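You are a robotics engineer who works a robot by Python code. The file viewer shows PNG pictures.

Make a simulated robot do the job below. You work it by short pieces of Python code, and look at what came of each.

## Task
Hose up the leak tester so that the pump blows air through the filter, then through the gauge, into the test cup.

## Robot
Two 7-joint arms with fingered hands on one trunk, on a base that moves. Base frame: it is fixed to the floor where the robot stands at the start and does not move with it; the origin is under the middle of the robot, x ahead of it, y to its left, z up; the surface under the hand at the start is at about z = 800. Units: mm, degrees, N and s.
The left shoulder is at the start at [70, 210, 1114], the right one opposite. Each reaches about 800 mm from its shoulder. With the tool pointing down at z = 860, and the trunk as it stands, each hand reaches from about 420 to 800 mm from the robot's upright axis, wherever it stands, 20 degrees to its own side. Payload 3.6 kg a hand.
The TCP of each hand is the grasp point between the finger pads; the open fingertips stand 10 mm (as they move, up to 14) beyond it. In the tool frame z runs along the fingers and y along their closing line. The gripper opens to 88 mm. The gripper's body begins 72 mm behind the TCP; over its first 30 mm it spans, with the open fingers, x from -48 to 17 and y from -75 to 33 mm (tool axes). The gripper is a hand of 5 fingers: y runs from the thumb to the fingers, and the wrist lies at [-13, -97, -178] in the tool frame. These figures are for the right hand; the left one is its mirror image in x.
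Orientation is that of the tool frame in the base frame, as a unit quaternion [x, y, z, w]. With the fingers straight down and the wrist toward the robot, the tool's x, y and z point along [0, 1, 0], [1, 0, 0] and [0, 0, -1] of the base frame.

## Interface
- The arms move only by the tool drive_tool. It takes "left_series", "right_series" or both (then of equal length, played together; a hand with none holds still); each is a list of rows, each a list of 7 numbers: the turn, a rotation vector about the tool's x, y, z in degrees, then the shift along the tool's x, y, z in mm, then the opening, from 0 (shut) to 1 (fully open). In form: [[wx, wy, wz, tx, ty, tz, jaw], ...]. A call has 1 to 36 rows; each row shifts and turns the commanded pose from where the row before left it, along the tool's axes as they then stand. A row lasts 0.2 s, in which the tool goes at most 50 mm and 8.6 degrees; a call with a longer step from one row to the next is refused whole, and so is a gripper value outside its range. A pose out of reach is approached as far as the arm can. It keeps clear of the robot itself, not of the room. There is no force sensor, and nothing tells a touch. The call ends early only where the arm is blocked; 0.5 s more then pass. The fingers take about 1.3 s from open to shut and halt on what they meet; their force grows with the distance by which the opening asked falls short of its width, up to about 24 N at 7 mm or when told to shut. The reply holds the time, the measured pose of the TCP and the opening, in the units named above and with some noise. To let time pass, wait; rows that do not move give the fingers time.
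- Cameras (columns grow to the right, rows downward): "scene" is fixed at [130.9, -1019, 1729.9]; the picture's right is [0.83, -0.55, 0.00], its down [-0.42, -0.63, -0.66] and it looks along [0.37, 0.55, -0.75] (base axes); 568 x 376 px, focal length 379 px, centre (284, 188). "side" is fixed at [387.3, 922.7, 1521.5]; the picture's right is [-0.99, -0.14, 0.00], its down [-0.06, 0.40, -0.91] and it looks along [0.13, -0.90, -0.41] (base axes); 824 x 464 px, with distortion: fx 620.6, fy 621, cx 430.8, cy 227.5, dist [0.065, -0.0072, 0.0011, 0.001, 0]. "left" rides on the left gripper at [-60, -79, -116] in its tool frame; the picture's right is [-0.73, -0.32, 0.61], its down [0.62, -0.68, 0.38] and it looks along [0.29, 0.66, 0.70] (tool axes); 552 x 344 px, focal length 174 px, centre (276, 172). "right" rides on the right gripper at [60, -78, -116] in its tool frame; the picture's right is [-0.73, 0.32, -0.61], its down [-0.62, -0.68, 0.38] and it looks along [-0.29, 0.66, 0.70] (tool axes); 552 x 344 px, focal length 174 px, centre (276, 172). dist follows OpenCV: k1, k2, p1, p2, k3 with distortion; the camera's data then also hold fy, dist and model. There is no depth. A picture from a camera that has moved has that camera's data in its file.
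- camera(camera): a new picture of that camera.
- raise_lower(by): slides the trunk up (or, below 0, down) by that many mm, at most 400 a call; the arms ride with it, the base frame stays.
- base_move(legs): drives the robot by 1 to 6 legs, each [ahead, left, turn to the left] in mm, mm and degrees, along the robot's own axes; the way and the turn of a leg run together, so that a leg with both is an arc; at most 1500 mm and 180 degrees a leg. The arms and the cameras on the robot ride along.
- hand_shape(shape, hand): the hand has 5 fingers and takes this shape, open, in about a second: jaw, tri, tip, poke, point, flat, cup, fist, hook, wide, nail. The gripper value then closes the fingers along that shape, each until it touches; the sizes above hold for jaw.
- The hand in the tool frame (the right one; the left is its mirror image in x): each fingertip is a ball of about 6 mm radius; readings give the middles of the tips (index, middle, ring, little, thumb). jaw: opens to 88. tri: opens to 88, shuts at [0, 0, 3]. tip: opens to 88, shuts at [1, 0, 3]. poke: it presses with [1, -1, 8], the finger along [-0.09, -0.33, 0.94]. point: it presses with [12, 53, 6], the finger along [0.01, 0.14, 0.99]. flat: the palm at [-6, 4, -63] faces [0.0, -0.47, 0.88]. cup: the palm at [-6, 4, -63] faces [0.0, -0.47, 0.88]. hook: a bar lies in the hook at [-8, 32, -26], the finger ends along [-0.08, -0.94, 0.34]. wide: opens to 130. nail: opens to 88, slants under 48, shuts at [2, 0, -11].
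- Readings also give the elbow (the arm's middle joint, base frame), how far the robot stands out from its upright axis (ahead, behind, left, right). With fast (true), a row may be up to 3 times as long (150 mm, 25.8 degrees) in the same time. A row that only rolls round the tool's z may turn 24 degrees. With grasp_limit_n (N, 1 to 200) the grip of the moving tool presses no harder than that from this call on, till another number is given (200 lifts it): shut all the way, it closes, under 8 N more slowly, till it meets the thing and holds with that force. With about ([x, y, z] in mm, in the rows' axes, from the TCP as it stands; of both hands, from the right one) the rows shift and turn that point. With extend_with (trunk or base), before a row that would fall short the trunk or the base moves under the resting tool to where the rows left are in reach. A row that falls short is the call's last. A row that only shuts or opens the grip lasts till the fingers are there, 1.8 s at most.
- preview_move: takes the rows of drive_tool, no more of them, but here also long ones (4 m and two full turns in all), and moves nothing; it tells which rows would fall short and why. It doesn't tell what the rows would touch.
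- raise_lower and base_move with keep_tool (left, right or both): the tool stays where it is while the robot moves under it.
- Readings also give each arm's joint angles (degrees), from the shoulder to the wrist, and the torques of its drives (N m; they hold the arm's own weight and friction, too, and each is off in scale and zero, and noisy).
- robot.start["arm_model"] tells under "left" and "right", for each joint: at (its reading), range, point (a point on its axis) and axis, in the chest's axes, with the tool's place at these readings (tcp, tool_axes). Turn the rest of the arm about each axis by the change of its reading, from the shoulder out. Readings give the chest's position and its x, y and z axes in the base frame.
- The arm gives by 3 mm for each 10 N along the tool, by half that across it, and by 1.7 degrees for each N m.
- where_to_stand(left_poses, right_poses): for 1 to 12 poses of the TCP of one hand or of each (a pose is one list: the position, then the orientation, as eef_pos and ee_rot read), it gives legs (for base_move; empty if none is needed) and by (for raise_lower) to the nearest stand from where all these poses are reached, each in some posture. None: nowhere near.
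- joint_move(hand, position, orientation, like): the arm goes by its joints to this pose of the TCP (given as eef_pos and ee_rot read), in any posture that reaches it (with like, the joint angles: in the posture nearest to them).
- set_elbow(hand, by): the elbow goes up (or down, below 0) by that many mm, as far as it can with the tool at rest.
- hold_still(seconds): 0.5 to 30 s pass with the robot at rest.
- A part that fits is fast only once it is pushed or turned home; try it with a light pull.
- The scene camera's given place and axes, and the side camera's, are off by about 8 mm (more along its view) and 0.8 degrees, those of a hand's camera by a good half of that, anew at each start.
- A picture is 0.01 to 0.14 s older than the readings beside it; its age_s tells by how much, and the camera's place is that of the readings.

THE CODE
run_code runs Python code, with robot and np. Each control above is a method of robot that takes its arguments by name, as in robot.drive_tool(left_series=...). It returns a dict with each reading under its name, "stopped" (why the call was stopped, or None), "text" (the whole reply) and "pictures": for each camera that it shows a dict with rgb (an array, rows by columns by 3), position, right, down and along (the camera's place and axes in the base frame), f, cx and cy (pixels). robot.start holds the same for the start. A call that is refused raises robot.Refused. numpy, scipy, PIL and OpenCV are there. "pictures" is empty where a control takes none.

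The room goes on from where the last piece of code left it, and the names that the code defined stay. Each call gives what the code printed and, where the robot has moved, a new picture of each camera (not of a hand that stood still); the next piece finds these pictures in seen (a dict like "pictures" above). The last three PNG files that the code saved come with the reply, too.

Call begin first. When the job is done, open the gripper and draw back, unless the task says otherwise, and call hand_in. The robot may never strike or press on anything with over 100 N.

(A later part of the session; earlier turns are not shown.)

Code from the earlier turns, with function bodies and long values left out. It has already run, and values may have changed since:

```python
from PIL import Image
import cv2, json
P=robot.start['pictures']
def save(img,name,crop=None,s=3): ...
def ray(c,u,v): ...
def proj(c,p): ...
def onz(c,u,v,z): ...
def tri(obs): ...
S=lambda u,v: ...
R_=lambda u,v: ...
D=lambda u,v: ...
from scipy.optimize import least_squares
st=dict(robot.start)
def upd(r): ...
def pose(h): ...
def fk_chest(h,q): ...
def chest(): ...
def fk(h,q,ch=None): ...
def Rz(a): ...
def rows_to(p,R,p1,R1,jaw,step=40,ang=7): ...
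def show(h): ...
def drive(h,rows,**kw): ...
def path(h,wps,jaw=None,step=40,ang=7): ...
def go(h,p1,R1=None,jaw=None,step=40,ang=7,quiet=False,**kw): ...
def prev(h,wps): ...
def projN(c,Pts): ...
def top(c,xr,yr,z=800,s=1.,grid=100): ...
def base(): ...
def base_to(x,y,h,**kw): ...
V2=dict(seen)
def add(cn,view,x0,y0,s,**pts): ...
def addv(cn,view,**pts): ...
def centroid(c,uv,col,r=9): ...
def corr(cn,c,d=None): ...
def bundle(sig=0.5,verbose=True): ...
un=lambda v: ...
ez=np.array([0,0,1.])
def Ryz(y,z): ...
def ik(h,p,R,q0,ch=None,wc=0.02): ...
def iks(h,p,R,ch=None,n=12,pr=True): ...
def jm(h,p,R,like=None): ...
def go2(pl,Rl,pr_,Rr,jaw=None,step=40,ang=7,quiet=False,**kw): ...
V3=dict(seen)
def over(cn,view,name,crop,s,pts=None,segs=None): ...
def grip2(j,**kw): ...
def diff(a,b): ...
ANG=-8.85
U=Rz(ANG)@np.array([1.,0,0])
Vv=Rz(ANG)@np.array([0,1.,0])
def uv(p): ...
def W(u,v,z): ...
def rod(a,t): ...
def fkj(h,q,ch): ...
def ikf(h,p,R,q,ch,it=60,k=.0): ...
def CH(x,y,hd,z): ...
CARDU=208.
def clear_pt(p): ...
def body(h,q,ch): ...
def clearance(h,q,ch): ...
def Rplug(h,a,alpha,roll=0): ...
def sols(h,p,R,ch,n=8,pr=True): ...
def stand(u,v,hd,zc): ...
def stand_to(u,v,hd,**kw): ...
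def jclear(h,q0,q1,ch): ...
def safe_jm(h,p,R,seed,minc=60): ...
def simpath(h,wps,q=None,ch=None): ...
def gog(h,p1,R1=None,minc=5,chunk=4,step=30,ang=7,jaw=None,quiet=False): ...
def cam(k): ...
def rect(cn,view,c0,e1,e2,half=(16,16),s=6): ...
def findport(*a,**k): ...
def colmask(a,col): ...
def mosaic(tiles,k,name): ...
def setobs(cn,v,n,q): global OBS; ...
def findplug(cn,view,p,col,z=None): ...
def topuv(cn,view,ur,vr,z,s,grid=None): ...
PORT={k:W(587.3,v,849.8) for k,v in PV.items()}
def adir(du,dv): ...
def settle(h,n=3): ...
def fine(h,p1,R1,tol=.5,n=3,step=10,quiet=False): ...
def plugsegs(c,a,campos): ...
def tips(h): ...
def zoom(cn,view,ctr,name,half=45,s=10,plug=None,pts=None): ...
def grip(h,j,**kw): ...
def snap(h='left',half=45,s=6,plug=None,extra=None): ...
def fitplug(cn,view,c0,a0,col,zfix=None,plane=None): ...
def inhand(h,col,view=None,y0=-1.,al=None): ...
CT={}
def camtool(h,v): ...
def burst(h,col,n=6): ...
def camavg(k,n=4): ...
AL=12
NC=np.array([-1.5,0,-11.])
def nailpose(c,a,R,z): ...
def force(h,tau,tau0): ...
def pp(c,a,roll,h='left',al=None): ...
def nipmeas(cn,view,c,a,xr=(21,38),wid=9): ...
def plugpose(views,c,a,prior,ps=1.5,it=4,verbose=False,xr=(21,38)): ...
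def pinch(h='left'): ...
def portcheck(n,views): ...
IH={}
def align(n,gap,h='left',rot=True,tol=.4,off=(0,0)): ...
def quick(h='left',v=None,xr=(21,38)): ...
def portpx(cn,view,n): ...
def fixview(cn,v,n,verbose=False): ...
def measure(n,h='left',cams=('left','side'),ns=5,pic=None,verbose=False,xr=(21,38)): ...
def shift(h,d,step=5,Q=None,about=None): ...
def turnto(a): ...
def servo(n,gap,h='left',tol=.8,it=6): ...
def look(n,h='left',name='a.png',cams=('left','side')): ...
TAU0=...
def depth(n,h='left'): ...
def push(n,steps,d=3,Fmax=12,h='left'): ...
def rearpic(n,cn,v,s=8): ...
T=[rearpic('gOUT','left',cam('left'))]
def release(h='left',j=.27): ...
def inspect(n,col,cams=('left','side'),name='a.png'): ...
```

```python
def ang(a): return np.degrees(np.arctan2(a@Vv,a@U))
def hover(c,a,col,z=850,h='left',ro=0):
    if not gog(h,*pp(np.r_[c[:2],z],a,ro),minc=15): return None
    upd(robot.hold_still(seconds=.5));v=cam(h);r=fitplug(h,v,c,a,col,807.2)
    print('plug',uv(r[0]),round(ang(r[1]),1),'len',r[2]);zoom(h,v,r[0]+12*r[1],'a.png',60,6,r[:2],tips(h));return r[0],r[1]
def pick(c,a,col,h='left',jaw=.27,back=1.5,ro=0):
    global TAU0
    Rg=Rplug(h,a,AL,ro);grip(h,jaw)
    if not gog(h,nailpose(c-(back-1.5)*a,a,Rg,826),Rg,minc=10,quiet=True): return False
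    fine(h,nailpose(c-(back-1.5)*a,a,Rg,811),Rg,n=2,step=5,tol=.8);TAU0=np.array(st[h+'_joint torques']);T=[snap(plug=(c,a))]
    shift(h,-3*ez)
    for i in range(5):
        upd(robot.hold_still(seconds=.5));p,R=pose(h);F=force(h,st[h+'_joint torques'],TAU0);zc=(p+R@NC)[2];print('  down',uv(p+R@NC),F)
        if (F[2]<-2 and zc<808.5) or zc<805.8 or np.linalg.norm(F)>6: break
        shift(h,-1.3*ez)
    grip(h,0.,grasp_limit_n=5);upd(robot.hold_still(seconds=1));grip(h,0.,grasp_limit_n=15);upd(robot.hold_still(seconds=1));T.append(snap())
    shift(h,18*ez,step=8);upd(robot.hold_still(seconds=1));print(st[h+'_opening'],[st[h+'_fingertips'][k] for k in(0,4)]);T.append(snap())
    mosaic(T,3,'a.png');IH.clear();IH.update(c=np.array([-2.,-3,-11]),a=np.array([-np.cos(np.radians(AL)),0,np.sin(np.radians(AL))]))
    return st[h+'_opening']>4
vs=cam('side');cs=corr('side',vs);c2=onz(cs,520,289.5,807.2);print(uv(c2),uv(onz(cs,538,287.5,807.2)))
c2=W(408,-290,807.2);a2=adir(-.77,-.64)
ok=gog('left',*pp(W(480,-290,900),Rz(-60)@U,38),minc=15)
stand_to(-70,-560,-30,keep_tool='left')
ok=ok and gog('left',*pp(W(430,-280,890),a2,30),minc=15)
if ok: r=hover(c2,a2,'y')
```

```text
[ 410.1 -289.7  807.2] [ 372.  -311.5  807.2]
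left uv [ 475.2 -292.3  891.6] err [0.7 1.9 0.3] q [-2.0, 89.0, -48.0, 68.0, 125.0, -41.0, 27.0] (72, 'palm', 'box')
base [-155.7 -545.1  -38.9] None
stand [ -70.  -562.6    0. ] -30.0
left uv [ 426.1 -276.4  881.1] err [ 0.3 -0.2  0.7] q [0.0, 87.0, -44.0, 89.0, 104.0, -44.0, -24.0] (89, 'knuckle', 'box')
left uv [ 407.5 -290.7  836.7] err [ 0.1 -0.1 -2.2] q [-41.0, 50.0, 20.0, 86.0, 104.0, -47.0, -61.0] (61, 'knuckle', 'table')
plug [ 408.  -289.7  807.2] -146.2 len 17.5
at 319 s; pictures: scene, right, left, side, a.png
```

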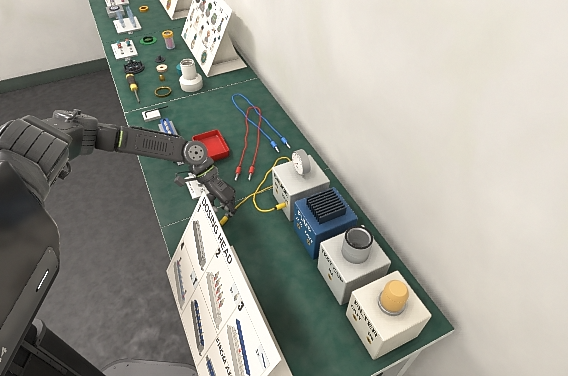

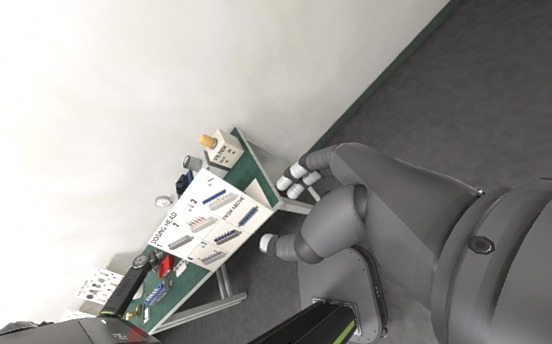

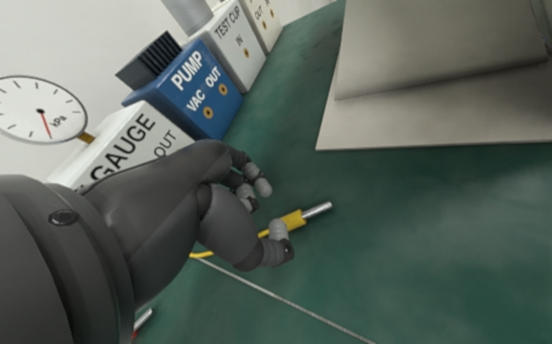

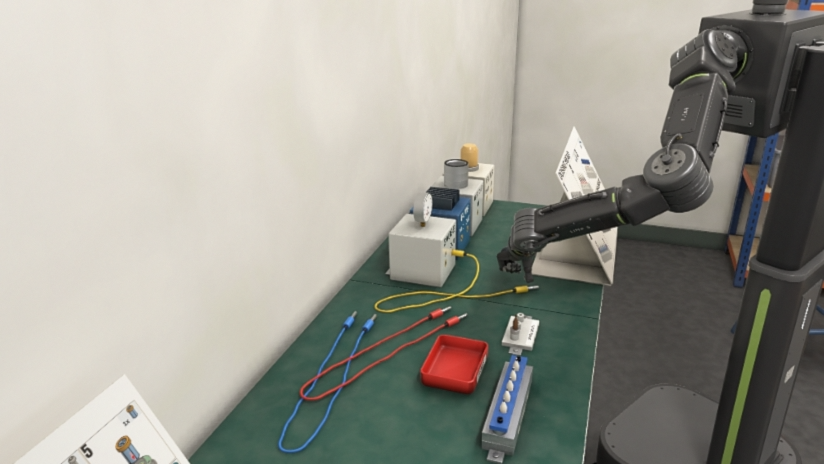

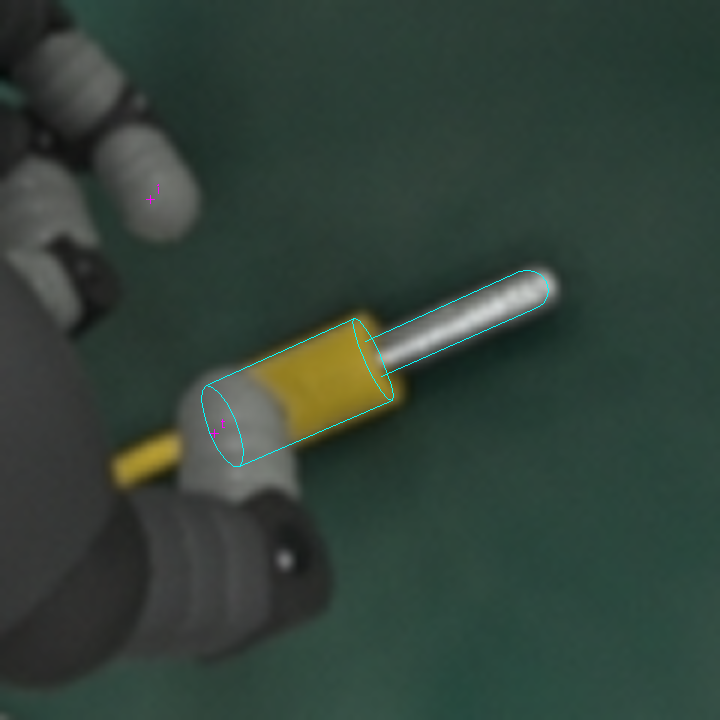

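```python
def elbow(h,by):
    upd(robot.set_elbow(hand=h,by=by));print('elbow',uv(np.array(st[h+'_elbow'])),np.round(st[h+'_joint angles']).tolist(),clearance(h,st[h+'_joint angles'],chest()))
elbow('left',90)
print(pick(*r,'y'))
```

```text
elbow [ 205.9 -140.9 1239.5] [-49.0, 74.0, -1.0, 86.0, 153.0, -26.0, -88.0] (61, 'knuckle', 'table')
left at [ 408.4 -289.1  800.3] err [-0.1  0.2  0.4] 0.48 it 2 q [-31.0, 67.0, -13.0, 75.0, 141.0, -35.0, -88.0] (25, 'knuckle', 'table')
  down [ 409.8 -290.4  808.2] [ 0.  -0.2  0. ]
  down [ 407.6 -288.5  807.5] [ 0.  -0.1 -0. ]
  down [ 407.9 -288.6  807.3] [ 0.1 -0.3 -0.6]
  down [ 408.5 -288.8  806.4] [-0.4  0.3 -1.7]
  down [ 408.  -288.4  806. ] [-0.8 -0.5 -4.1]
8.2 [[-3.5, 9.1, -11.0], [-2.6, -12.2, -12.8]]
True
at 339 s; pictures: scene, left, side, a.png
```

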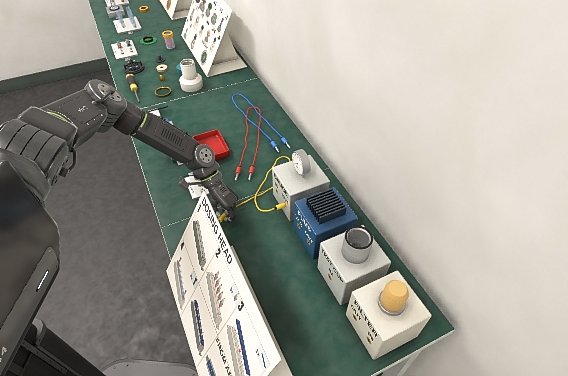

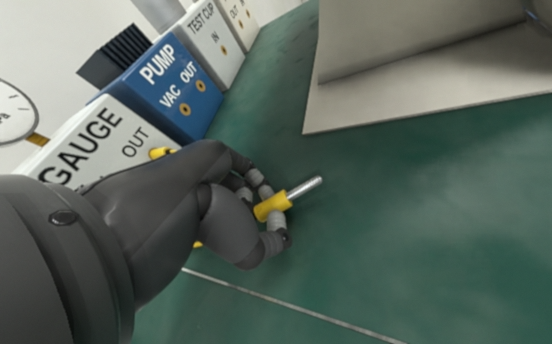

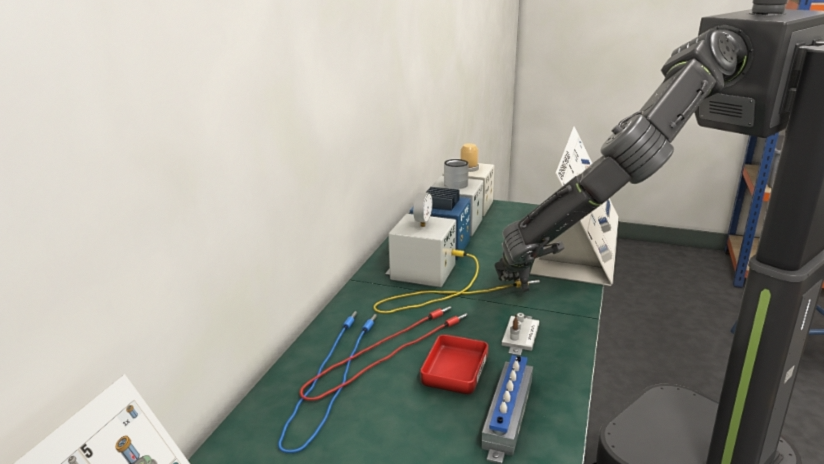

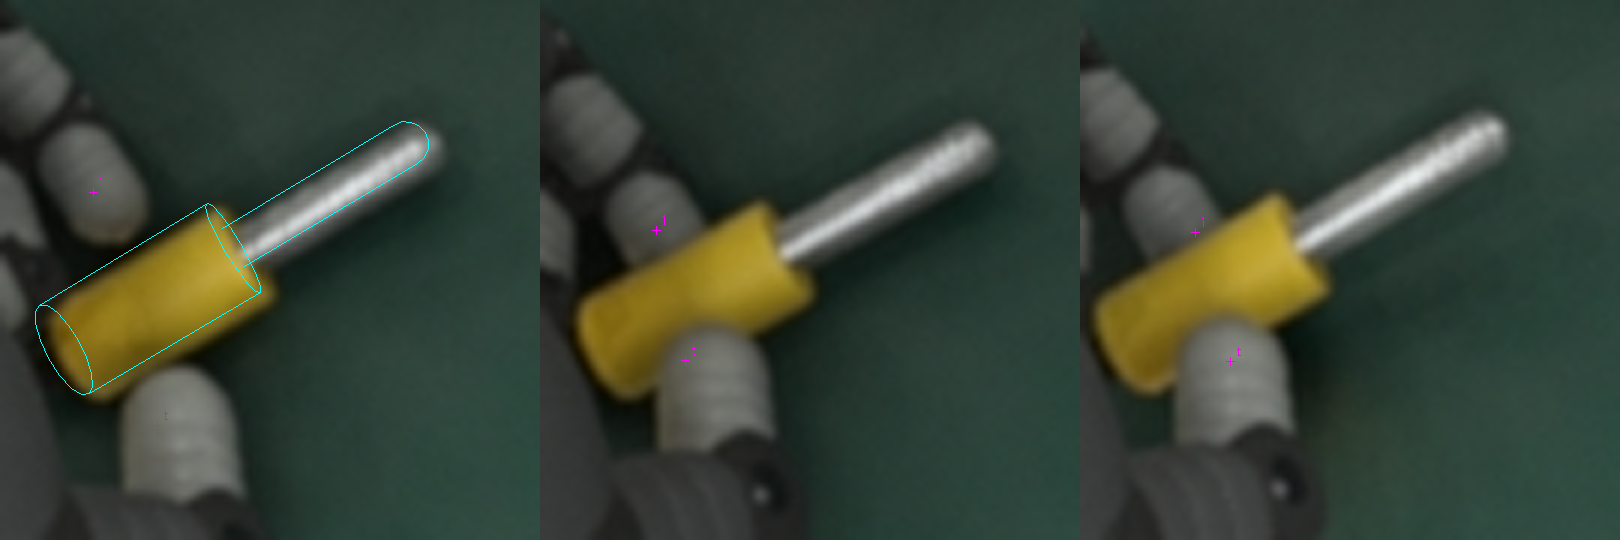

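```python
def legclear(u,v,hd):
    best=1e9
    for L in[(244,-832),(244,-788),(284,-832),(765,-832),(500,-832),(244,345),(244,430)]:
        d=Rz(-hd)[:2,:2]@(np.array(L)-[u,v]);q=np.maximum(np.abs(d)-[157,150],0);best=min(best,np.linalg.norm(q)-110)
    return round(best)
def armclear(h,q,ch): return min((round(d-r),n,k) for n,c,r in body(h,q,ch) if n not in('cam','knuckle','palm') for k,d in clear_pt(c).items())
def evalstand(n,u,v,hd,zc,ro=38):
    ch=stand(u,v,hd,zc);out=[]
    for gap in(79,11):
        p,R=pp(PORT[n]-gap*U,U,ro);res=[]
        for q3 in(-45,-80):
            q,e,m=ikf('left',p,R,[5 if q3>-50 else 35,80,q3,70,85,-38,118],ch)
            if e<1: res.append((armclear('left',q,ch)[0],round(m),round(q[3]),round(q[6])))
        out.append(res)
    return out
for n,sts in[('cup',[(-105,-937,-30),(-105,-937,-40),(-110,-937,-50),(-105,-870,-40),(-80,-1040,-30),(-40,-1100,-30),(0,-1130,-20)]),('fIN',[(-80,-1060,-30),(-40,-1120,-30),(0,-1160,-30),(0,-1160,-20)]),('fOUT',[(-80,-1060,-30),(-40,-1120,-30)]),('pOUT',[(-105,-820,-40),(-105,-780,-40),(-90,-750,-40)])]:
    for s_ in sts: print(n,s_,'leg',legclear(*s_),evalstand(n,*s_,1314))
print('now leg',legclear(-70,-562,-30),legclear(-75,-669,-30))
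```

```text
cup (-105, -937, -30) leg 38 [[(-5, 39, 69, 116), (3, 46, 69, 117)], [(4, 27, 42, 98), (22, 36, 42, 98)]]
cup (-105, -937, -40) leg 51 [[(16, 51, 71, 108), (18, 47, 71, 106)], [(29, 38, 46, 97), (33, 43, 47, 93)]]
cup (-110, -937, -50) leg 79 [[], [(32, 23, 43, 80), (32, 1, 43, 70)]]
cup (-105, -870, -40) leg 24 [[(16, 38, 80, 134), (18, 38, 80, 134)], [(32, 38, 59, 115), (32, 45, 59, 114)]]
cup (-80, -1040, -30) leg 83 [[(0, 44, 56, 89), (6, 39, 56, 84)], []]
cup (-40, -1100, -30) leg 114 [[(9, 30, 51, 68), (14, 14, 50, 61)], []]
cup (0, -1130, -20) leg 103 [[(1, 41, 53, 75), (8, 37, 53, 71)], []]
fIN (-80, -1060, -30) leg 100 [[(2, 37, 82, 135), (10, 34, 82, 138)], [(11, 28, 62, 118), (32, 38, 62, 120)]]
fIN (-40, -1120, -30) leg 131 [[(16, 41, 85, 131), (19, 40, 85, 132)], [(32, 39, 67, 114), (32, 46, 67, 114)]]
fIN (0, -1160, -30) leg 146 [[(30, 45, 87, 127), (29, 45, 87, 127)], [(32, 49, 72, 111), (32, 53, 72, 109)]]
fIN (0, -1160, -20) leg 132 [[(5, 44, 85, 125), (11, 45, 86, 127)], [(19, 32, 68, 111), (32, 41, 69, 113)]]
fOUT (-80, -1060, -30) leg 100 [[(3, 44, 75, 121), (9, 50, 75, 121)], [(13, 31, 53, 105), (33, 40, 53, 105)]]
fOUT (-40, -1120, -30) leg 131 [[(16, 56, 75, 107), (18, 56, 75, 106)], [(32, 39, 56, 97), (32, 46, 56, 94)]]
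pOUT (-105, -820, -40) leg 24 [[(16, 51, 71, 107), (18, 46, 71, 105)], [(29, 38, 46, 96), (33, 42, 46, 92)]]
pOUT (-105, -780, -40) leg 24 [[(16, 47, 77, 125), (18, 48, 77, 124)], [(32, 39, 55, 108), (32, 45, 55, 106)]]
pOUT (-90, -750, -40) leg 18 [[(21, 33, 84, 139), (22, 32, 84, 140)], [(32, 41, 65, 120), (32, 47, 65, 119)]]
now leg 118 69
at 339 s; pictures: none, as the robot has not moved
```

```python
def carry(wps,h='left',minc=15):
    for c,a,ro in wps:
        if not gog(h,*pp(c,a,ro),minc=minc,step=15,ang=5,chunk=4): return False
        if st[h+'_opening']<3: print('LOST PLUG');return False
    print('open',st[h+'_opening'],[st[h+'_fingertips'][k] for k in(0,4)]);return True
a2=r[1]
ok=carry([(W(420,-285,875),a2,25),(W(460,-285,895),Rz(-100)@U,38),(W(495,-300,895),Rz(-45)@U,38)])
if ok:
    stand_to(-105,-610,-40,keep_tool='left');print(clearance('left',st['left_joint angles'],chest()),np.round(st['left_joint angles']),uv(np.array(st['left_elbow'])))
    ok=carry([(W(520,-320,890),Rz(-5)@U,38)])
Image.fromarray(snap()).save('a.png')
```

```text
left uv [ 418.2 -280.4  866.4] err [1.5 1.2 1.4] q [-18.0, 86.0, -28.0, 89.0, 107.0, -40.0, -35.0] (80, 'knuckle', 'table')
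left uv [ 452.4 -284.8  886.3] err [-0.7 -0.2  0. ] q [-8.0, 82.0, -28.0, 83.0, 97.0, -52.0, 16.0] (68, 'palm', 'box')
left uv [ 490.9 -303.8  886. ] err [ 0.1  1.6 -0.3] q [-9.0, 84.0, -29.0, 87.0, 89.0, -43.0, 79.0] (65, 'palm', 'box')
open 7.9 [[-3.9, 8.1, -11.0], [-1.9, -12.5, -11.4]]
base [-193.2 -585.9  -48.4] None
stand [-100.8 -608.6    0. ] -39.6
(67, 'palm', 'box') [-25.  96. -40.  72. 146. -28.  38.] [ 299.6 -277.4 1312.8]
left uv [ 520.2 -326.4  880.2] err [-0.   0.5 -1.1] q [-48.0, 101.0, -21.0, 79.0, 133.0, -18.0, 98.0] (49, 'cam', 'box')
open 7.1 [[-2.9, 7.6, -10.8], [-4.2, -12.0, -11.7]]
at 357 s; pictures: scene, right, left, side, a.png
```

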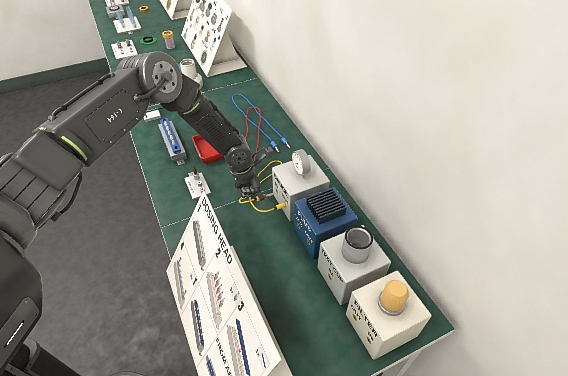

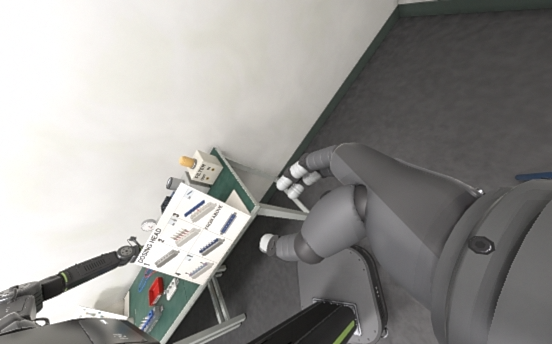

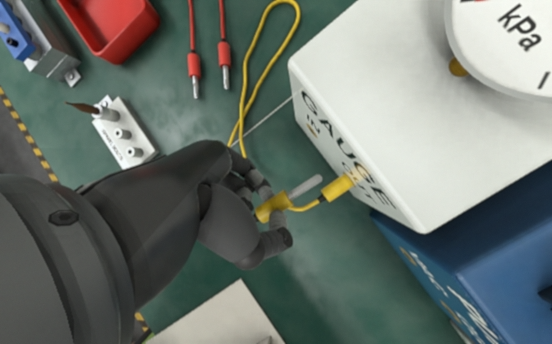

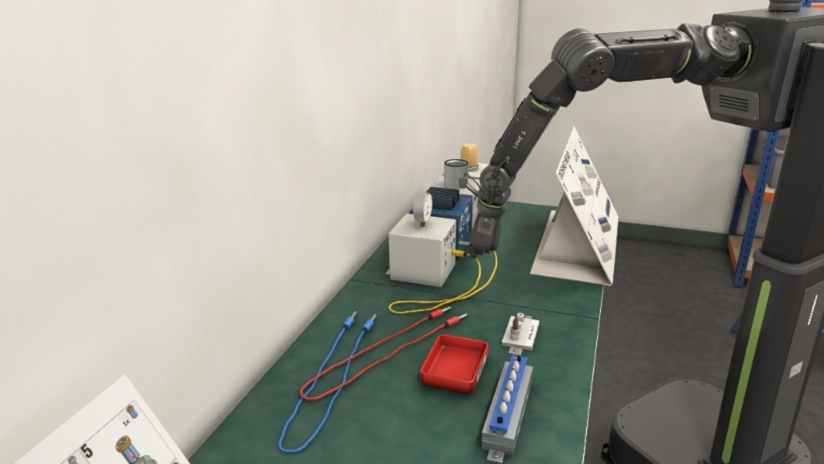

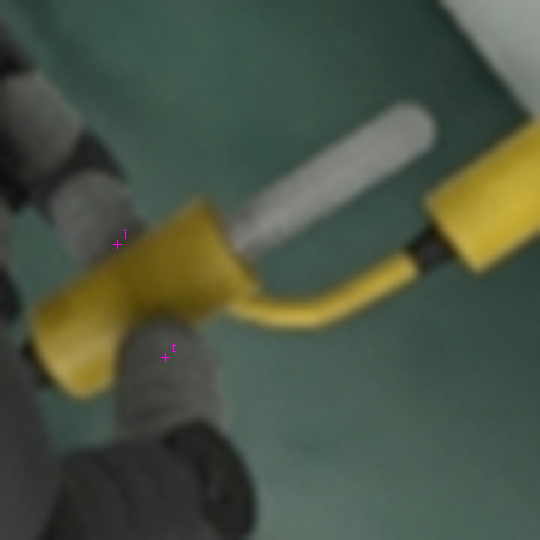

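```python
def ride(dv,u=None,h='left',parts=2):
    c,C=chest();b=uv([*base()[:2],0]);u=b[0] if u is None else u;du=u-b[0]
    cl=min(clearance(h,st[h+'_joint angles'],(c+t*(dv*Vv+du*U),C)) for t in np.linspace(0,1,15))
    lg=min(legclear(b[0]+du*t,b[1]+dv*t,base()[2]-ANG) for t in np.linspace(0,1,25));print('ride clear',cl,'leg',lg)
    if cl[0]<15 or lg<12: print('NOT MOVED');return False
    for k in range(1,parts+1):
        c=W(b[0]+du*k/parts,b[1]+dv*k/parts,0);r=base_to(c[0],c[1],base()[2]);print(uv(pose(h)[0]),st[h+'_opening'])
        if r['stopped'] or st[h+'_opening']<3: return False
    return True
ride(-288,-105)
```

```text
ride clear (49, 'cam', 'box') leg 21
base [-219.  -734.6  -48.7] None
[ 519.9 -473.4  880.4] 7.1
base [-239.1 -866.8  -48.8] None
[ 518.1 -610.   879.8] 7.4
at 361 s; pictures: scene, right, left, side
```

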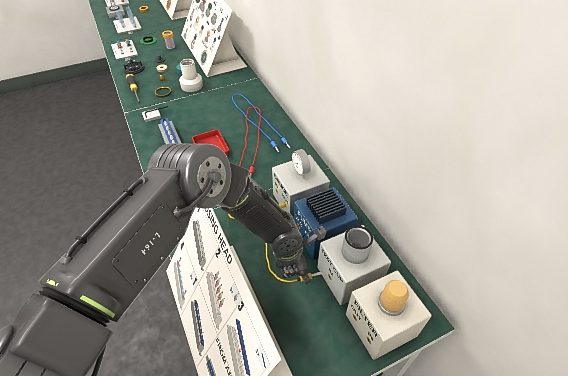

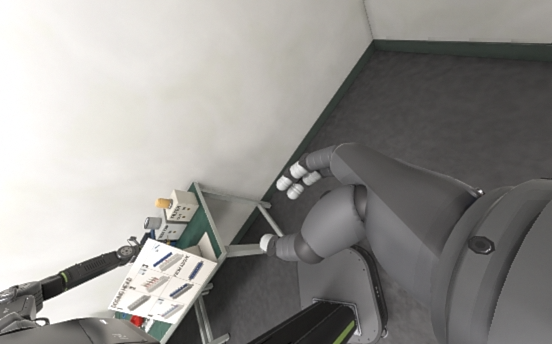

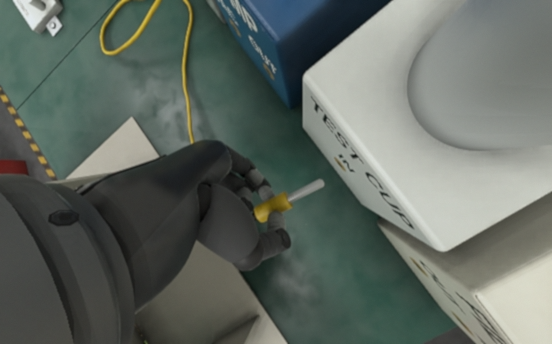

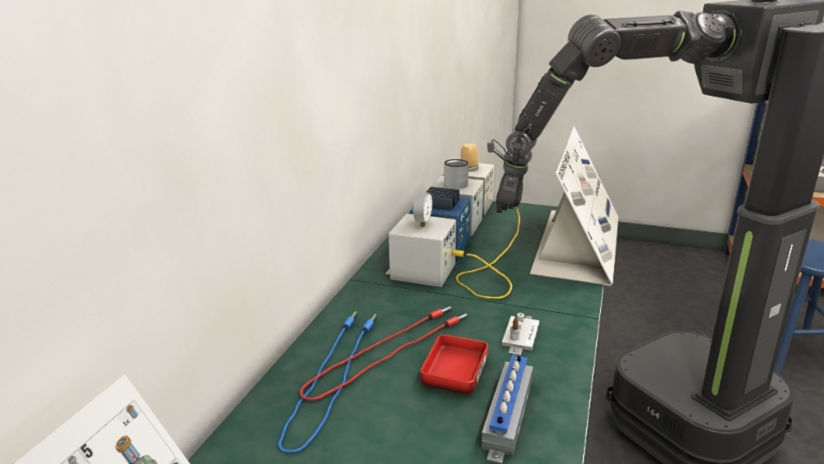

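```python
cS=corr('scene',P['scene']);cD=corr('side',V2['side']);cL=corr('left',V2['left']);cR=corr('right',V3['right'])
S=lambda u,v:(cS,130+u/4,60+v/4);D=lambda u,v:(cD,380+u/6,110+v/6);L2=lambda u,v:(cL,280+u/5,110+v/5);R3=lambda u,v:(cR,70+u/5,30+v/5)
for n,o in dict(cuprim=[S(914,713),D(457,317),L2(352,299),R3(546,376)],dome=[S(1068,920),D(538,210),L2(617,133)],finFR=[S(760,622),D(474,478)],finFL=[S(709,556),D(435,530)],dialtop=[S(683,358),D(265,490)]).items():
    p,e=tri(o);print(n,uv(p),e)
for ro in(10,20,38,50,58):
    p,R=pp(PORT['cup']-11*U,U,ro);c=corr('left',cam('left'));ct=np.array([-60.1,-78.8,-115.9]);al=CT['left'][1][:,2]
    print(ro,'lens',uv(p+R@ct-PORT['cup']),'body',uv(p+R@(ct-12*al)-PORT['cup']),'wrist',uv(p+R@[13,-97,-178]-PORT['cup']),simpath('left',[pp(PORT['cup']-69*U,U,ro),(p,R)]))
vs=camavg('side');p,R=pose('left');zoom('side',vs,p+R@np.array([-40,-80,-130]),'a.png',40,12,None,{'lens':p+R@ct});
```

```text
cuprim [ 651.4 -613.   987.7] [0.5, 0.4, 0.1, 0.0]
dome [ 648.9 -761.1  995.5] [0.5, 0.9, 0.7]
finFR [ 613.9 -496.2  956.5] [0.5, 0.5]
finFL [ 612.3 -432.3  955.8] [0.2, 0.2]
dialtop [ 650.7 -311.3 1015.1] [1.1, 1.3]
10 lens [ 24.5 -57.7 126.7] body [ 26.2 -63.9 136.8] wrist [-59.9 -67.7 174.7] {'q': [-66.0, 107.0, 9.0, 77.0, 60.0, -43.0, 171.0], 'clear': (6, 'palm', 'box'), 'margin': 0, 'err': np.float64(124.4)}
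20 lens [ 24.5 -34.8 134.8] body [ 26.2 -39.2 145.9] wrist [-59.9 -36.3 183.8] {'q': [-66.0, 120.0, -13.0, 74.0, 80.0, -17.0, 172.0], 'clear': (3, 'palm', 'box'), 'margin': 0, 'err': np.float64(108.7)}
38 lens [ 24.5   8.6 139. ] body [ 26.2   7.8 150.8] wrist [-59.9  22.3 186.1] {'q': [-66.0, 109.0, -7.0, 71.0, 136.0, -12.0, 110.0], 'clear': (18, 'knuckle', 'box'), 'margin': 0, 'err': np.float64(76.5)}
50 lens [ 24.5  37.3 134.2] body [ 26.2  39.  145.9] wrist [-59.9  60.5 177.4] {'q': [-1.0, 65.0, -17.0, 45.0, 99.0, -51.0, 89.0], 'clear': (-17, 'cam', 'box'), 'margin': 22, 'err': np.float64(0.3)}
58 lens [ 24.5  55.6 127.7] body [ 26.2  58.9 139.1] wrist [-59.9  84.6 167.2] {'q': [6.0, 62.0, -19.0, 33.0, 110.0, -57.0, 75.0], 'clear': (-17, 'cam', 'box'), 'margin': 21, 'err': np.float64(0.2)}
at 361 s; pictures: a.png
```

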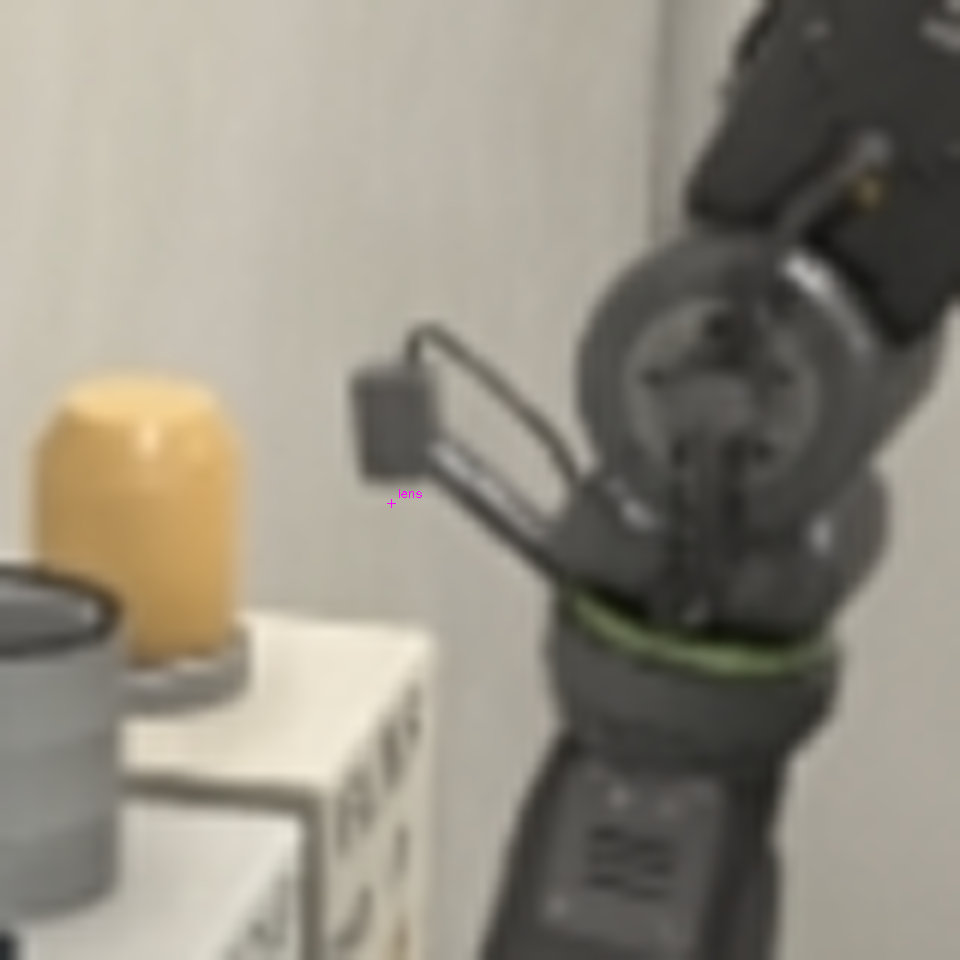

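```python
def clear_pt(p):
    u,v,z=uv(p);out={}
    box=lambda lo,hi:np.linalg.norm(np.maximum(0,np.maximum(np.array(lo)-[u,v,z],np.array([u,v,z])-hi)))
    cyl=lambda cu,cv,r,zt:np.hypot(max(0,np.hypot(u-cu,v-cv)-r),max(0,z-zt))
    out['box']=box([587,-822,800],[715,-254,923])
    out['tops']=min(cyl(651,-613,33,988),cyl(649,-761,29,997),box([612,-498,900],[692,-430,957]),box([638,-352,900],[664,-278,1016]))
    out['wall']=808-u
    s=np.clip((u-CARDU)*.5+(z-805)*.866,0,299);dv=max(0,v+388,-810-v)
    out['card']=np.linalg.norm([u-CARDU-.5*s,z-805-.866*s,dv])
    out['table']=z-800 if (u>226 and v>-850) else 999
    return out
def body(h,q,ch):
    p,R,pts,axs=fkj(h,q,ch);sx=1 if h=='right' else -1
    T=lambda x,y,z:p+R@np.array([sx*x,y,z]);B=[]
    for t in np.linspace(0,1,5): B.append(('upper',pts[2]+(pts[3]-pts[2])*t,62))
    for t in np.linspace(0,1,8): B.append(('fore',pts[3]+(pts[5]-pts[3])*t,48))
    B+=[('wrist',pts[5],50),('flange',T(-13,-62,-132),38),('cam',T(65,-90,-128),13),('palm',T(-14,-20,-85),32),('knuckle',T(-32,15,-50),18)]
    return B
elbow('left',-35)
ok=carry([(PORT['cup']-68*U,U,40)],minc=10)
c,a=measure('cup',verbose=True,pic='a.png')
```

```text
elbow [ 285.8 -547.8 1295.7] [46.0, 93.0, -100.0, 80.0, 104.0, -29.0, 113.0] (47, 'fore', 'card')
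left uv [ 520.1 -619.3  843.1] err [-0.1 -0.   1.8] q [42.0, 87.0, -100.0, 74.0, 110.0, -24.0, 114.0] (27, 'fore', 'card')
open 8.1 [[-6.7, 8.1, -9.8], [-1.2, -11.0, -12.4]]
  port px left [0.6, -0.26]
  views [('left', 6, np.float64(5.7), True), ('side', 6, np.float64(6.1), True)] cost 6.3
 tip-port [-21.9 -15.2  -3.3] angles [-17.7  -9.8] in hand c [ -7.2  -2.8 -10.3] tip [-44.5  -8.4  12.5] open 7.3 nv 2
at 366 s; pictures: scene, left, side, a.png
```

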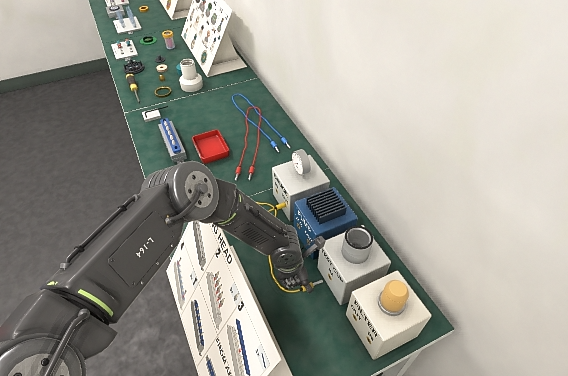

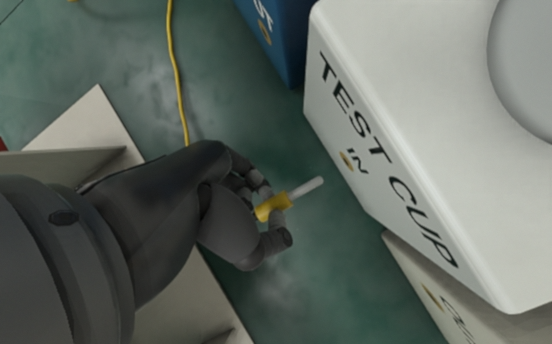

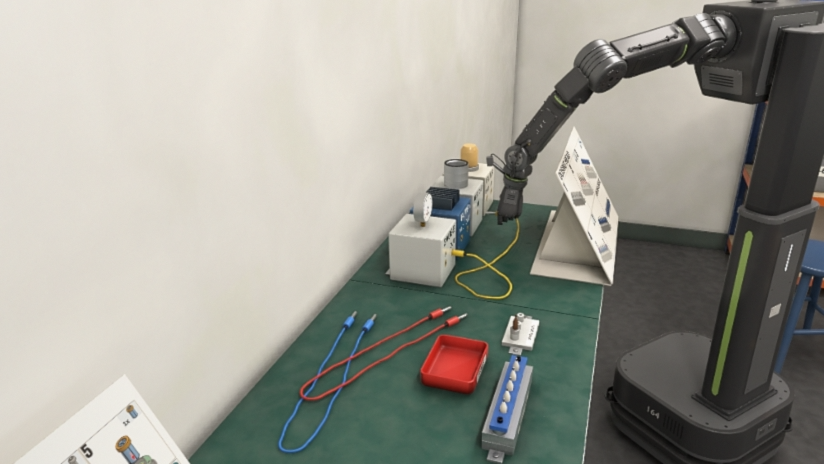

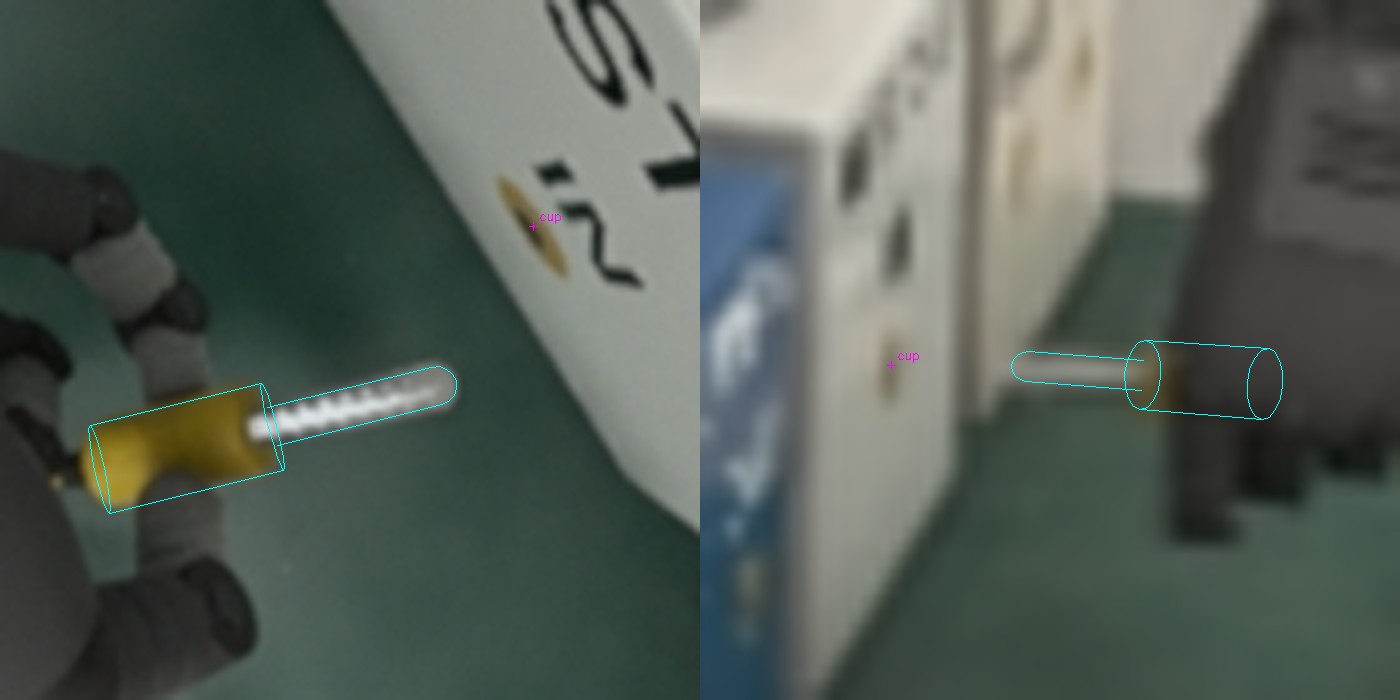

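```python
IH.update(c=np.array([-2.,-3,-11]),a=np.array([-np.cos(np.radians(AL)),0,np.sin(np.radians(AL))]))
def quick(h='left',v=None,xr=(21,38)):
    v=v or cam(h);p,R=camtool(h,v);c=p+R@IH['c'];y=R[:,1];best=None
    for dy in(0,.15,-.15,.3,-.3):
        a=un(R@IH['a']+dy*y);c=p+R@IH['c'];m=None
        for k in range(3):
            m=nipmeas(h,v,c,a,xr)
            if not m: break
            o=m['cam']['position']
            def res(x):
                c2=c+x[0]*y;a2=un(a+x[1]*y);n=un(np.cross(c2-o,a2));return np.array([(q-o)@n/.25 for q in m['pts']]+[(R.T@(c2-p)-IH['c'])[1]/1.])
            s=least_squares(res,[0,0]);c=c+s.x[0]*y;a=un(a+s.x[1]*y)
        if m and len(m['pts'])>=5 and 4.5<m['w']<7.8: return c,a,R.T@(c-p),R.T@a
    return None
def watch(n,k=16):
    for i in range(k):
        upd(robot.hold_still(seconds=.5));r=quick();print(st['time_s'],None if r is None else (uv(r[0]+44*r[1]-PORT[n]),r[2]),st['left_opening'],[st['left_fingertips'][k] for k in(0,4)])
watch('cup',20)
```

```text
366.7 (array([-23.8,   1.1,   1.3]), array([ -2. ,  -1.8, -11. ])) 7.3 [[-2.9, 8.6, -9.9], [-5.2, -12.3, -12.2]]
367.2 (array([-23.8,   0.3,   2. ]), array([ -2. ,  -1.9, -11. ])) 7.3 [[-2.9, 8.6, -9.9], [-5.2, -12.3, -12.2]]
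367.8 (array([-23.8,   0. ,   2.2]), array([ -2. ,  -1.8, -11. ])) 7.3 [[-2.9, 8.6, -9.9], [-3.9, -12.0, -11.9]]
368.3 (array([-23.8,   0. ,   2.2]), array([ -2. ,  -1.8, -11. ])) 7.3 [[-2.9, 8.6, -9.9], [-3.9, -12.0, -11.9]]
368.9 (array([-23.8,  -0.3,   2.4]), array([ -2. ,  -1.7, -11. ])) 7.3 [[-2.9, 8.6, -9.9], [-3.9, -12.0, -11.9]]
369.4 (array([-23.8,  -0.8,   2.9]), array([ -2.,  -2., -11.])) 7.3 [[-3.2, 8.5, -10.1], [-3.9, -12.0, -11.9]]
369.9 (array([-23.8,  -0.8,   2.9]), array([ -2.,  -2., -11.])) 7.3 [[-3.2, 8.5, -10.1], [-3.9, -12.0, -11.9]]
370.4 (array([-24. ,  -4.8,   6.2]), array([ -2. ,  -2.2, -11. ])) 7.4 [[-2.8, 7.8, -11.0], [-0.6, -11.7, -11.9]]
370.9 (array([-24.2,  -6.2,   7.5]), array([ -2. ,  -2.4, -11. ])) 7.7 [[-2.8, 7.8, -11.0], [-0.6, -11.7, -11.9]]
371.4 (array([-24.2,  -6.2,   7.4]), array([ -2. ,  -2.4, -11. ])) 7.7 [[-2.8, 7.8, -11.0], [-0.6, -11.7, -11.9]]
371.9 (array([-24. ,  -5.3,   6.7]), array([ -2. ,  -2.6, -11. ])) 7.6 [[-2.8, 7.8, -11.0], [-0.6, -11.7, -11.9]]
372.5 (array([-24. ,  -5. ,   6.4]), array([ -2. ,  -2.4, -11. ])) 7.6 [[-2.8, 7.8, -11.0], [-2.2, -12.1, -13.0]]
373.0 (array([-24. ,  -5. ,   6.4]), array([ -2. ,  -2.4, -11. ])) 7.6 [[-2.8, 7.8, -11.0], [-2.2, -12.1, -13.0]]
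373.5 (array([-24. ,  -5. ,   6.4]), array([ -2. ,  -2.4, -11. ])) 7.6 [[-2.8, 7.8, -11.0], [-2.2, -12.1, -13.0]]
374.1 (array([-24. ,  -5. ,   6.4]), array([ -2. ,  -2.4, -11. ])) 7.6 [[-2.8, 7.8, -11.0], [-2.2, -12.1, -13.0]]
374.6 (array([-24. ,  -5. ,   6.4]), array([ -2. ,  -2.4, -11. ])) 7.6 [[-2.8, 7.8, -11.0], [-2.2, -12.1, -13.0]]
375.1 (array([-24. ,  -5. ,   6.4]), array([ -2. ,  -2.3, -11. ])) 7.6 [[-2.8, 7.8, -11.0], [-2.2, -12.1, -13.0]]
375.6 (array([-24. ,  -5. ,   6.4]), array([ -2. ,  -2.3, -11. ])) 7.6 [[-2.8, 7.8, -11.0], [-2.2, -12.1, -13.0]]
376.1 (array([-24. ,  -5. ,   6.4]), array([ -2. ,  -2.3, -11. ])) 7.6 [[-2.8, 7.8, -11.0], [-2.2, -12.1, -13.0]]
376.6 (array([-24.6,  -7.8,   8.8]), array([ -2. ,  -2.1, -11. ])) 7.6 [[-5.8, 8.0, -10.2], [-2.2, -12.1, -13.0]]
at 377 s; pictures: scene, side
```

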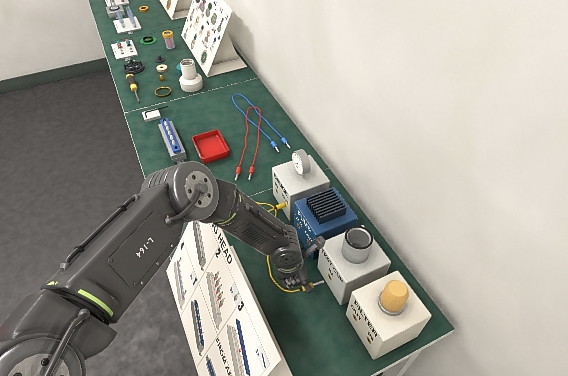

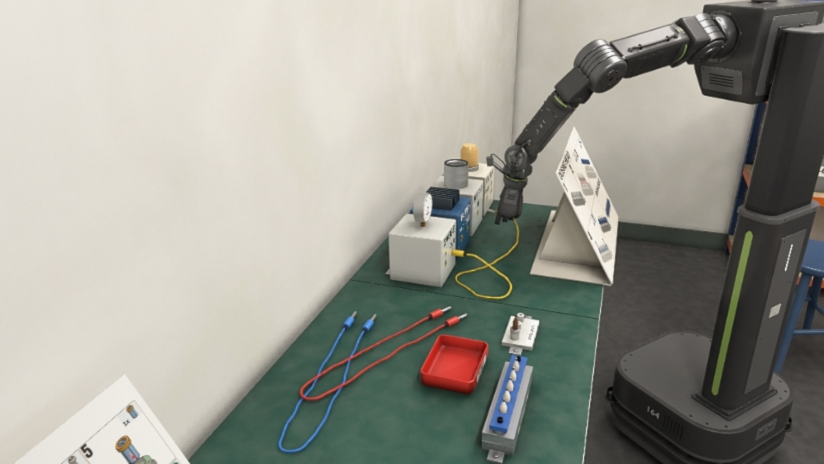

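```python
grip('left',0.,grasp_limit_n=7);watch('cup',24)
```

```text
378.0 (array([-23.8,  -1.8,   3.8]), array([ -2. ,  -2.3, -11. ])) 7.7 [[-3.0, 9.8, -10.4], [-3.8, -13.9, -11.4]]
378.5 (array([-23.8,  -2.5,   4.3]), array([ -2. ,  -2.2, -11. ])) 8.5 [[-3.0, 9.8, -10.4], [-3.1, -12.5, -11.8]]
379.0 (array([-23.8,  -2.5,   4.3]), array([ -2. ,  -2.1, -11. ])) 8.5 [[-3.0, 9.8, -10.4], [-3.1, -12.5, -11.8]]
379.5 (array([-23.8,  -2.5,   4.3]), array([ -2. ,  -2.1, -11. ])) 8.5 [[-3.0, 9.8, -10.4], [-3.1, -12.5, -11.8]]
380.0 (array([-23.8,  -2.5,   4.3]), array([ -2. ,  -2.1, -11. ])) 8.5 [[-3.0, 9.8, -10.4], [-3.1, -12.5, -11.8]]
380.5 (array([-23.8,  -2.5,   4.3]), array([ -2. ,  -2.1, -11. ])) 8.5 [[-3.0, 9.8, -10.4], [-3.1, -12.5, -11.8]]
381.0 (array([-23.8,  -2.5,   4.3]), array([ -2. ,  -2.2, -11. ])) 8.5 [[-3.0, 9.8, -10.4], [-3.1, -12.5, -11.8]]
381.5 (array([-24. ,  -5.4,   6.8]), array([ -2. ,  -2.4, -11. ])) 8.3 [[-3.0, 9.8, -10.4], [-2.1, -13.0, -11.9]]
382.0 (array([-24. ,  -5.5,   6.9]), array([ -2. ,  -2.4, -11. ])) 8.3 [[-3.0, 9.8, -10.4], [-2.1, -13.0, -11.9]]
382.6 (array([-24. ,  -5.5,   6.9]), array([ -2. ,  -2.5, -11. ])) 8.3 [[-3.0, 9.8, -10.4], [-2.1, -13.0, -11.9]]
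383.1 (array([-24. ,  -5.5,   6.9]), array([ -2. ,  -2.4, -11. ])) 8.3 [[-3.0, 9.8, -10.4], [-2.1, -13.0, -11.9]]
383.6 (array([-24. ,  -5.5,   6.9]), array([ -2. ,  -2.4, -11. ])) 8.3 [[-3.0, 9.8, -10.4], [-2.1, -13.0, -11.9]]
384.1 (array([-24. ,  -5.5,   6.8]), array([ -2. ,  -2.5, -11. ])) 8.3 [[-3.0, 9.8, -10.4], [-2.1, -13.0, -11.9]]
384.6 (array([-23.9,  -4.6,   6.1]), array([ -2. ,  -2.4, -11. ])) 8.3 [[-3.0, 9.8, -10.4], [-2.1, -13.0, -11.9]]
385.1 (array([-23.9,  -4. ,   5.6]), array([ -2. ,  -2.1, -11. ])) 8.2 [[-3.0, 9.8, -10.4], [-3.3, -12.6, -12.2]]
385.6 (array([-23.9,  -4. ,   5.6]), array([ -2. ,  -2.1, -11. ])) 8.2 [[-3.0, 9.8, -10.4], [-3.3, -12.6, -12.2]]
386.1 (array([-23.9,  -4. ,   5.6]), array([ -2. ,  -2.1, -11. ])) 8.2 [[-3.0, 9.8, -10.4], [-3.3, -12.6, -12.2]]
386.6 (array([-23.9,  -4. ,   5.6]), array([ -2. ,  -2.1, -11. ])) 8.2 [[-3.0, 9.8, -10.4], [-3.3, -12.6, -12.2]]
387.1 (array([-23.9,  -4.1,   5.6]), array([ -2.,  -2., -11.])) 8.2 [[-3.0, 9.8, -10.4], [-3.3, -12.6, -12.2]]
387.6 (array([-23.9,  -4.1,   5.6]), array([ -2.,  -2., -11.])) 8.2 [[-3.0, 9.8, -10.4], [-3.3, -12.6, -12.2]]
388.2 (array([-23.9,  -4.1,   5.6]), array([ -2.,  -2., -11.])) 8.2 [[-3.0, 9.8, -10.4], [-3.3, -12.6, -12.2]]
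388.7 (array([-23.9,  -4. ,   5.6]), array([ -2. ,  -2.1, -11. ])) 8.2 [[-3.0, 9.8, -10.4], [-3.3, -12.6, -12.2]]
389.2 (array([-24. ,  -4.8,   6.3]), array([ -2. ,  -2.4, -11. ])) 8.2 [[-3.0, 9.8, -10.4], [-1.7, -13.3, -11.8]]
389.7 (array([-24. ,  -4.9,   6.3]), array([ -2. ,  -2.3, -11. ])) 8.2 [[-3.0, 9.8, -10.4], [-1.7, -13.3, -11.8]]
at 390 s; pictures: scene, side
```

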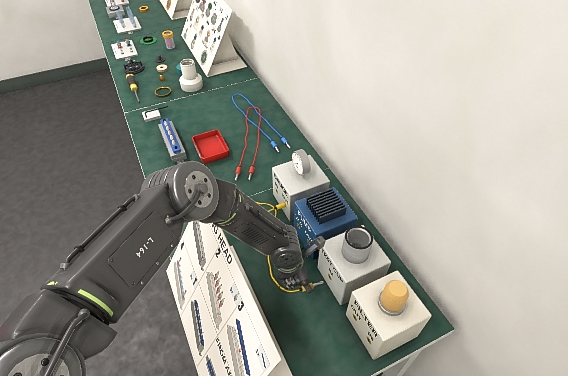

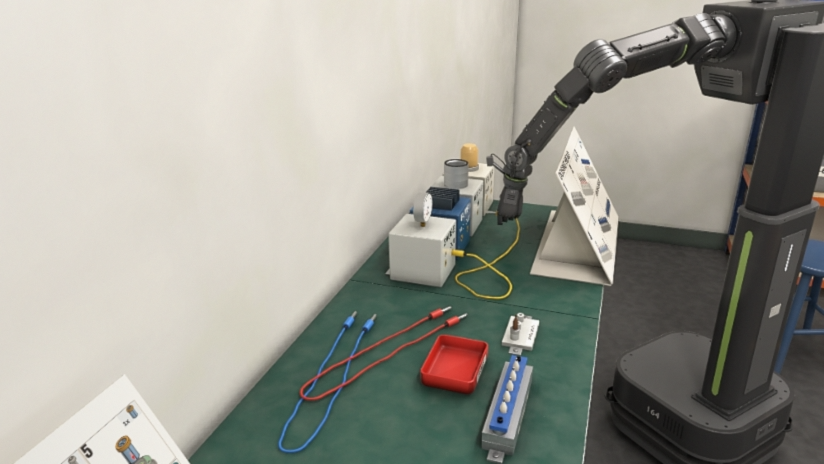

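```python
def measure2(n,k=2,**kw):
    for i in range(k):
        r=quick()
        if r: IH.update(c=r[2],a=r[3])
        c,a=measure(n,**kw)
    return c,a
c,a=measure2('cup',3,verbose=True,pic='a.png')
```

```text
port px left [0.64, -0.29]
  views [('left', 6, np.float64(6.5), True), ('side', 6, np.float64(6.3), True)] cost 4.7
 tip-port [-22.3  -5.8   1.9] angles [-5.7 -3.3] in hand c [ -4.3  -2.8 -11.2] tip [-46.1  -4.5   2.6] open 8.2 nv 2
  port px left [0.72, -0.18]
  views [('left', 6, np.float64(6.4), True), ('side', 6, np.float64(6.3), True)] cost 4.9
 tip-port [-22.5  -5.7   2. ] angles [-5.8 -3.2] in hand c [ -4.2  -2.7 -11.2] tip [-45.9  -4.6   2.5] open 8.2 nv 2
  port px left [0.65, -0.29]
  views [('left', 6, np.float64(6.5), True), ('side', 6, np.float64(6.3), True)] cost 4.9
 tip-port [-22.4  -5.8   1.9] angles [-5.7 -3.2] in hand c [ -4.2  -2.8 -11.2] tip [-46.   -4.6   2.5] open 8.2 nv 2
at 391 s; pictures: scene, side, a.png
```

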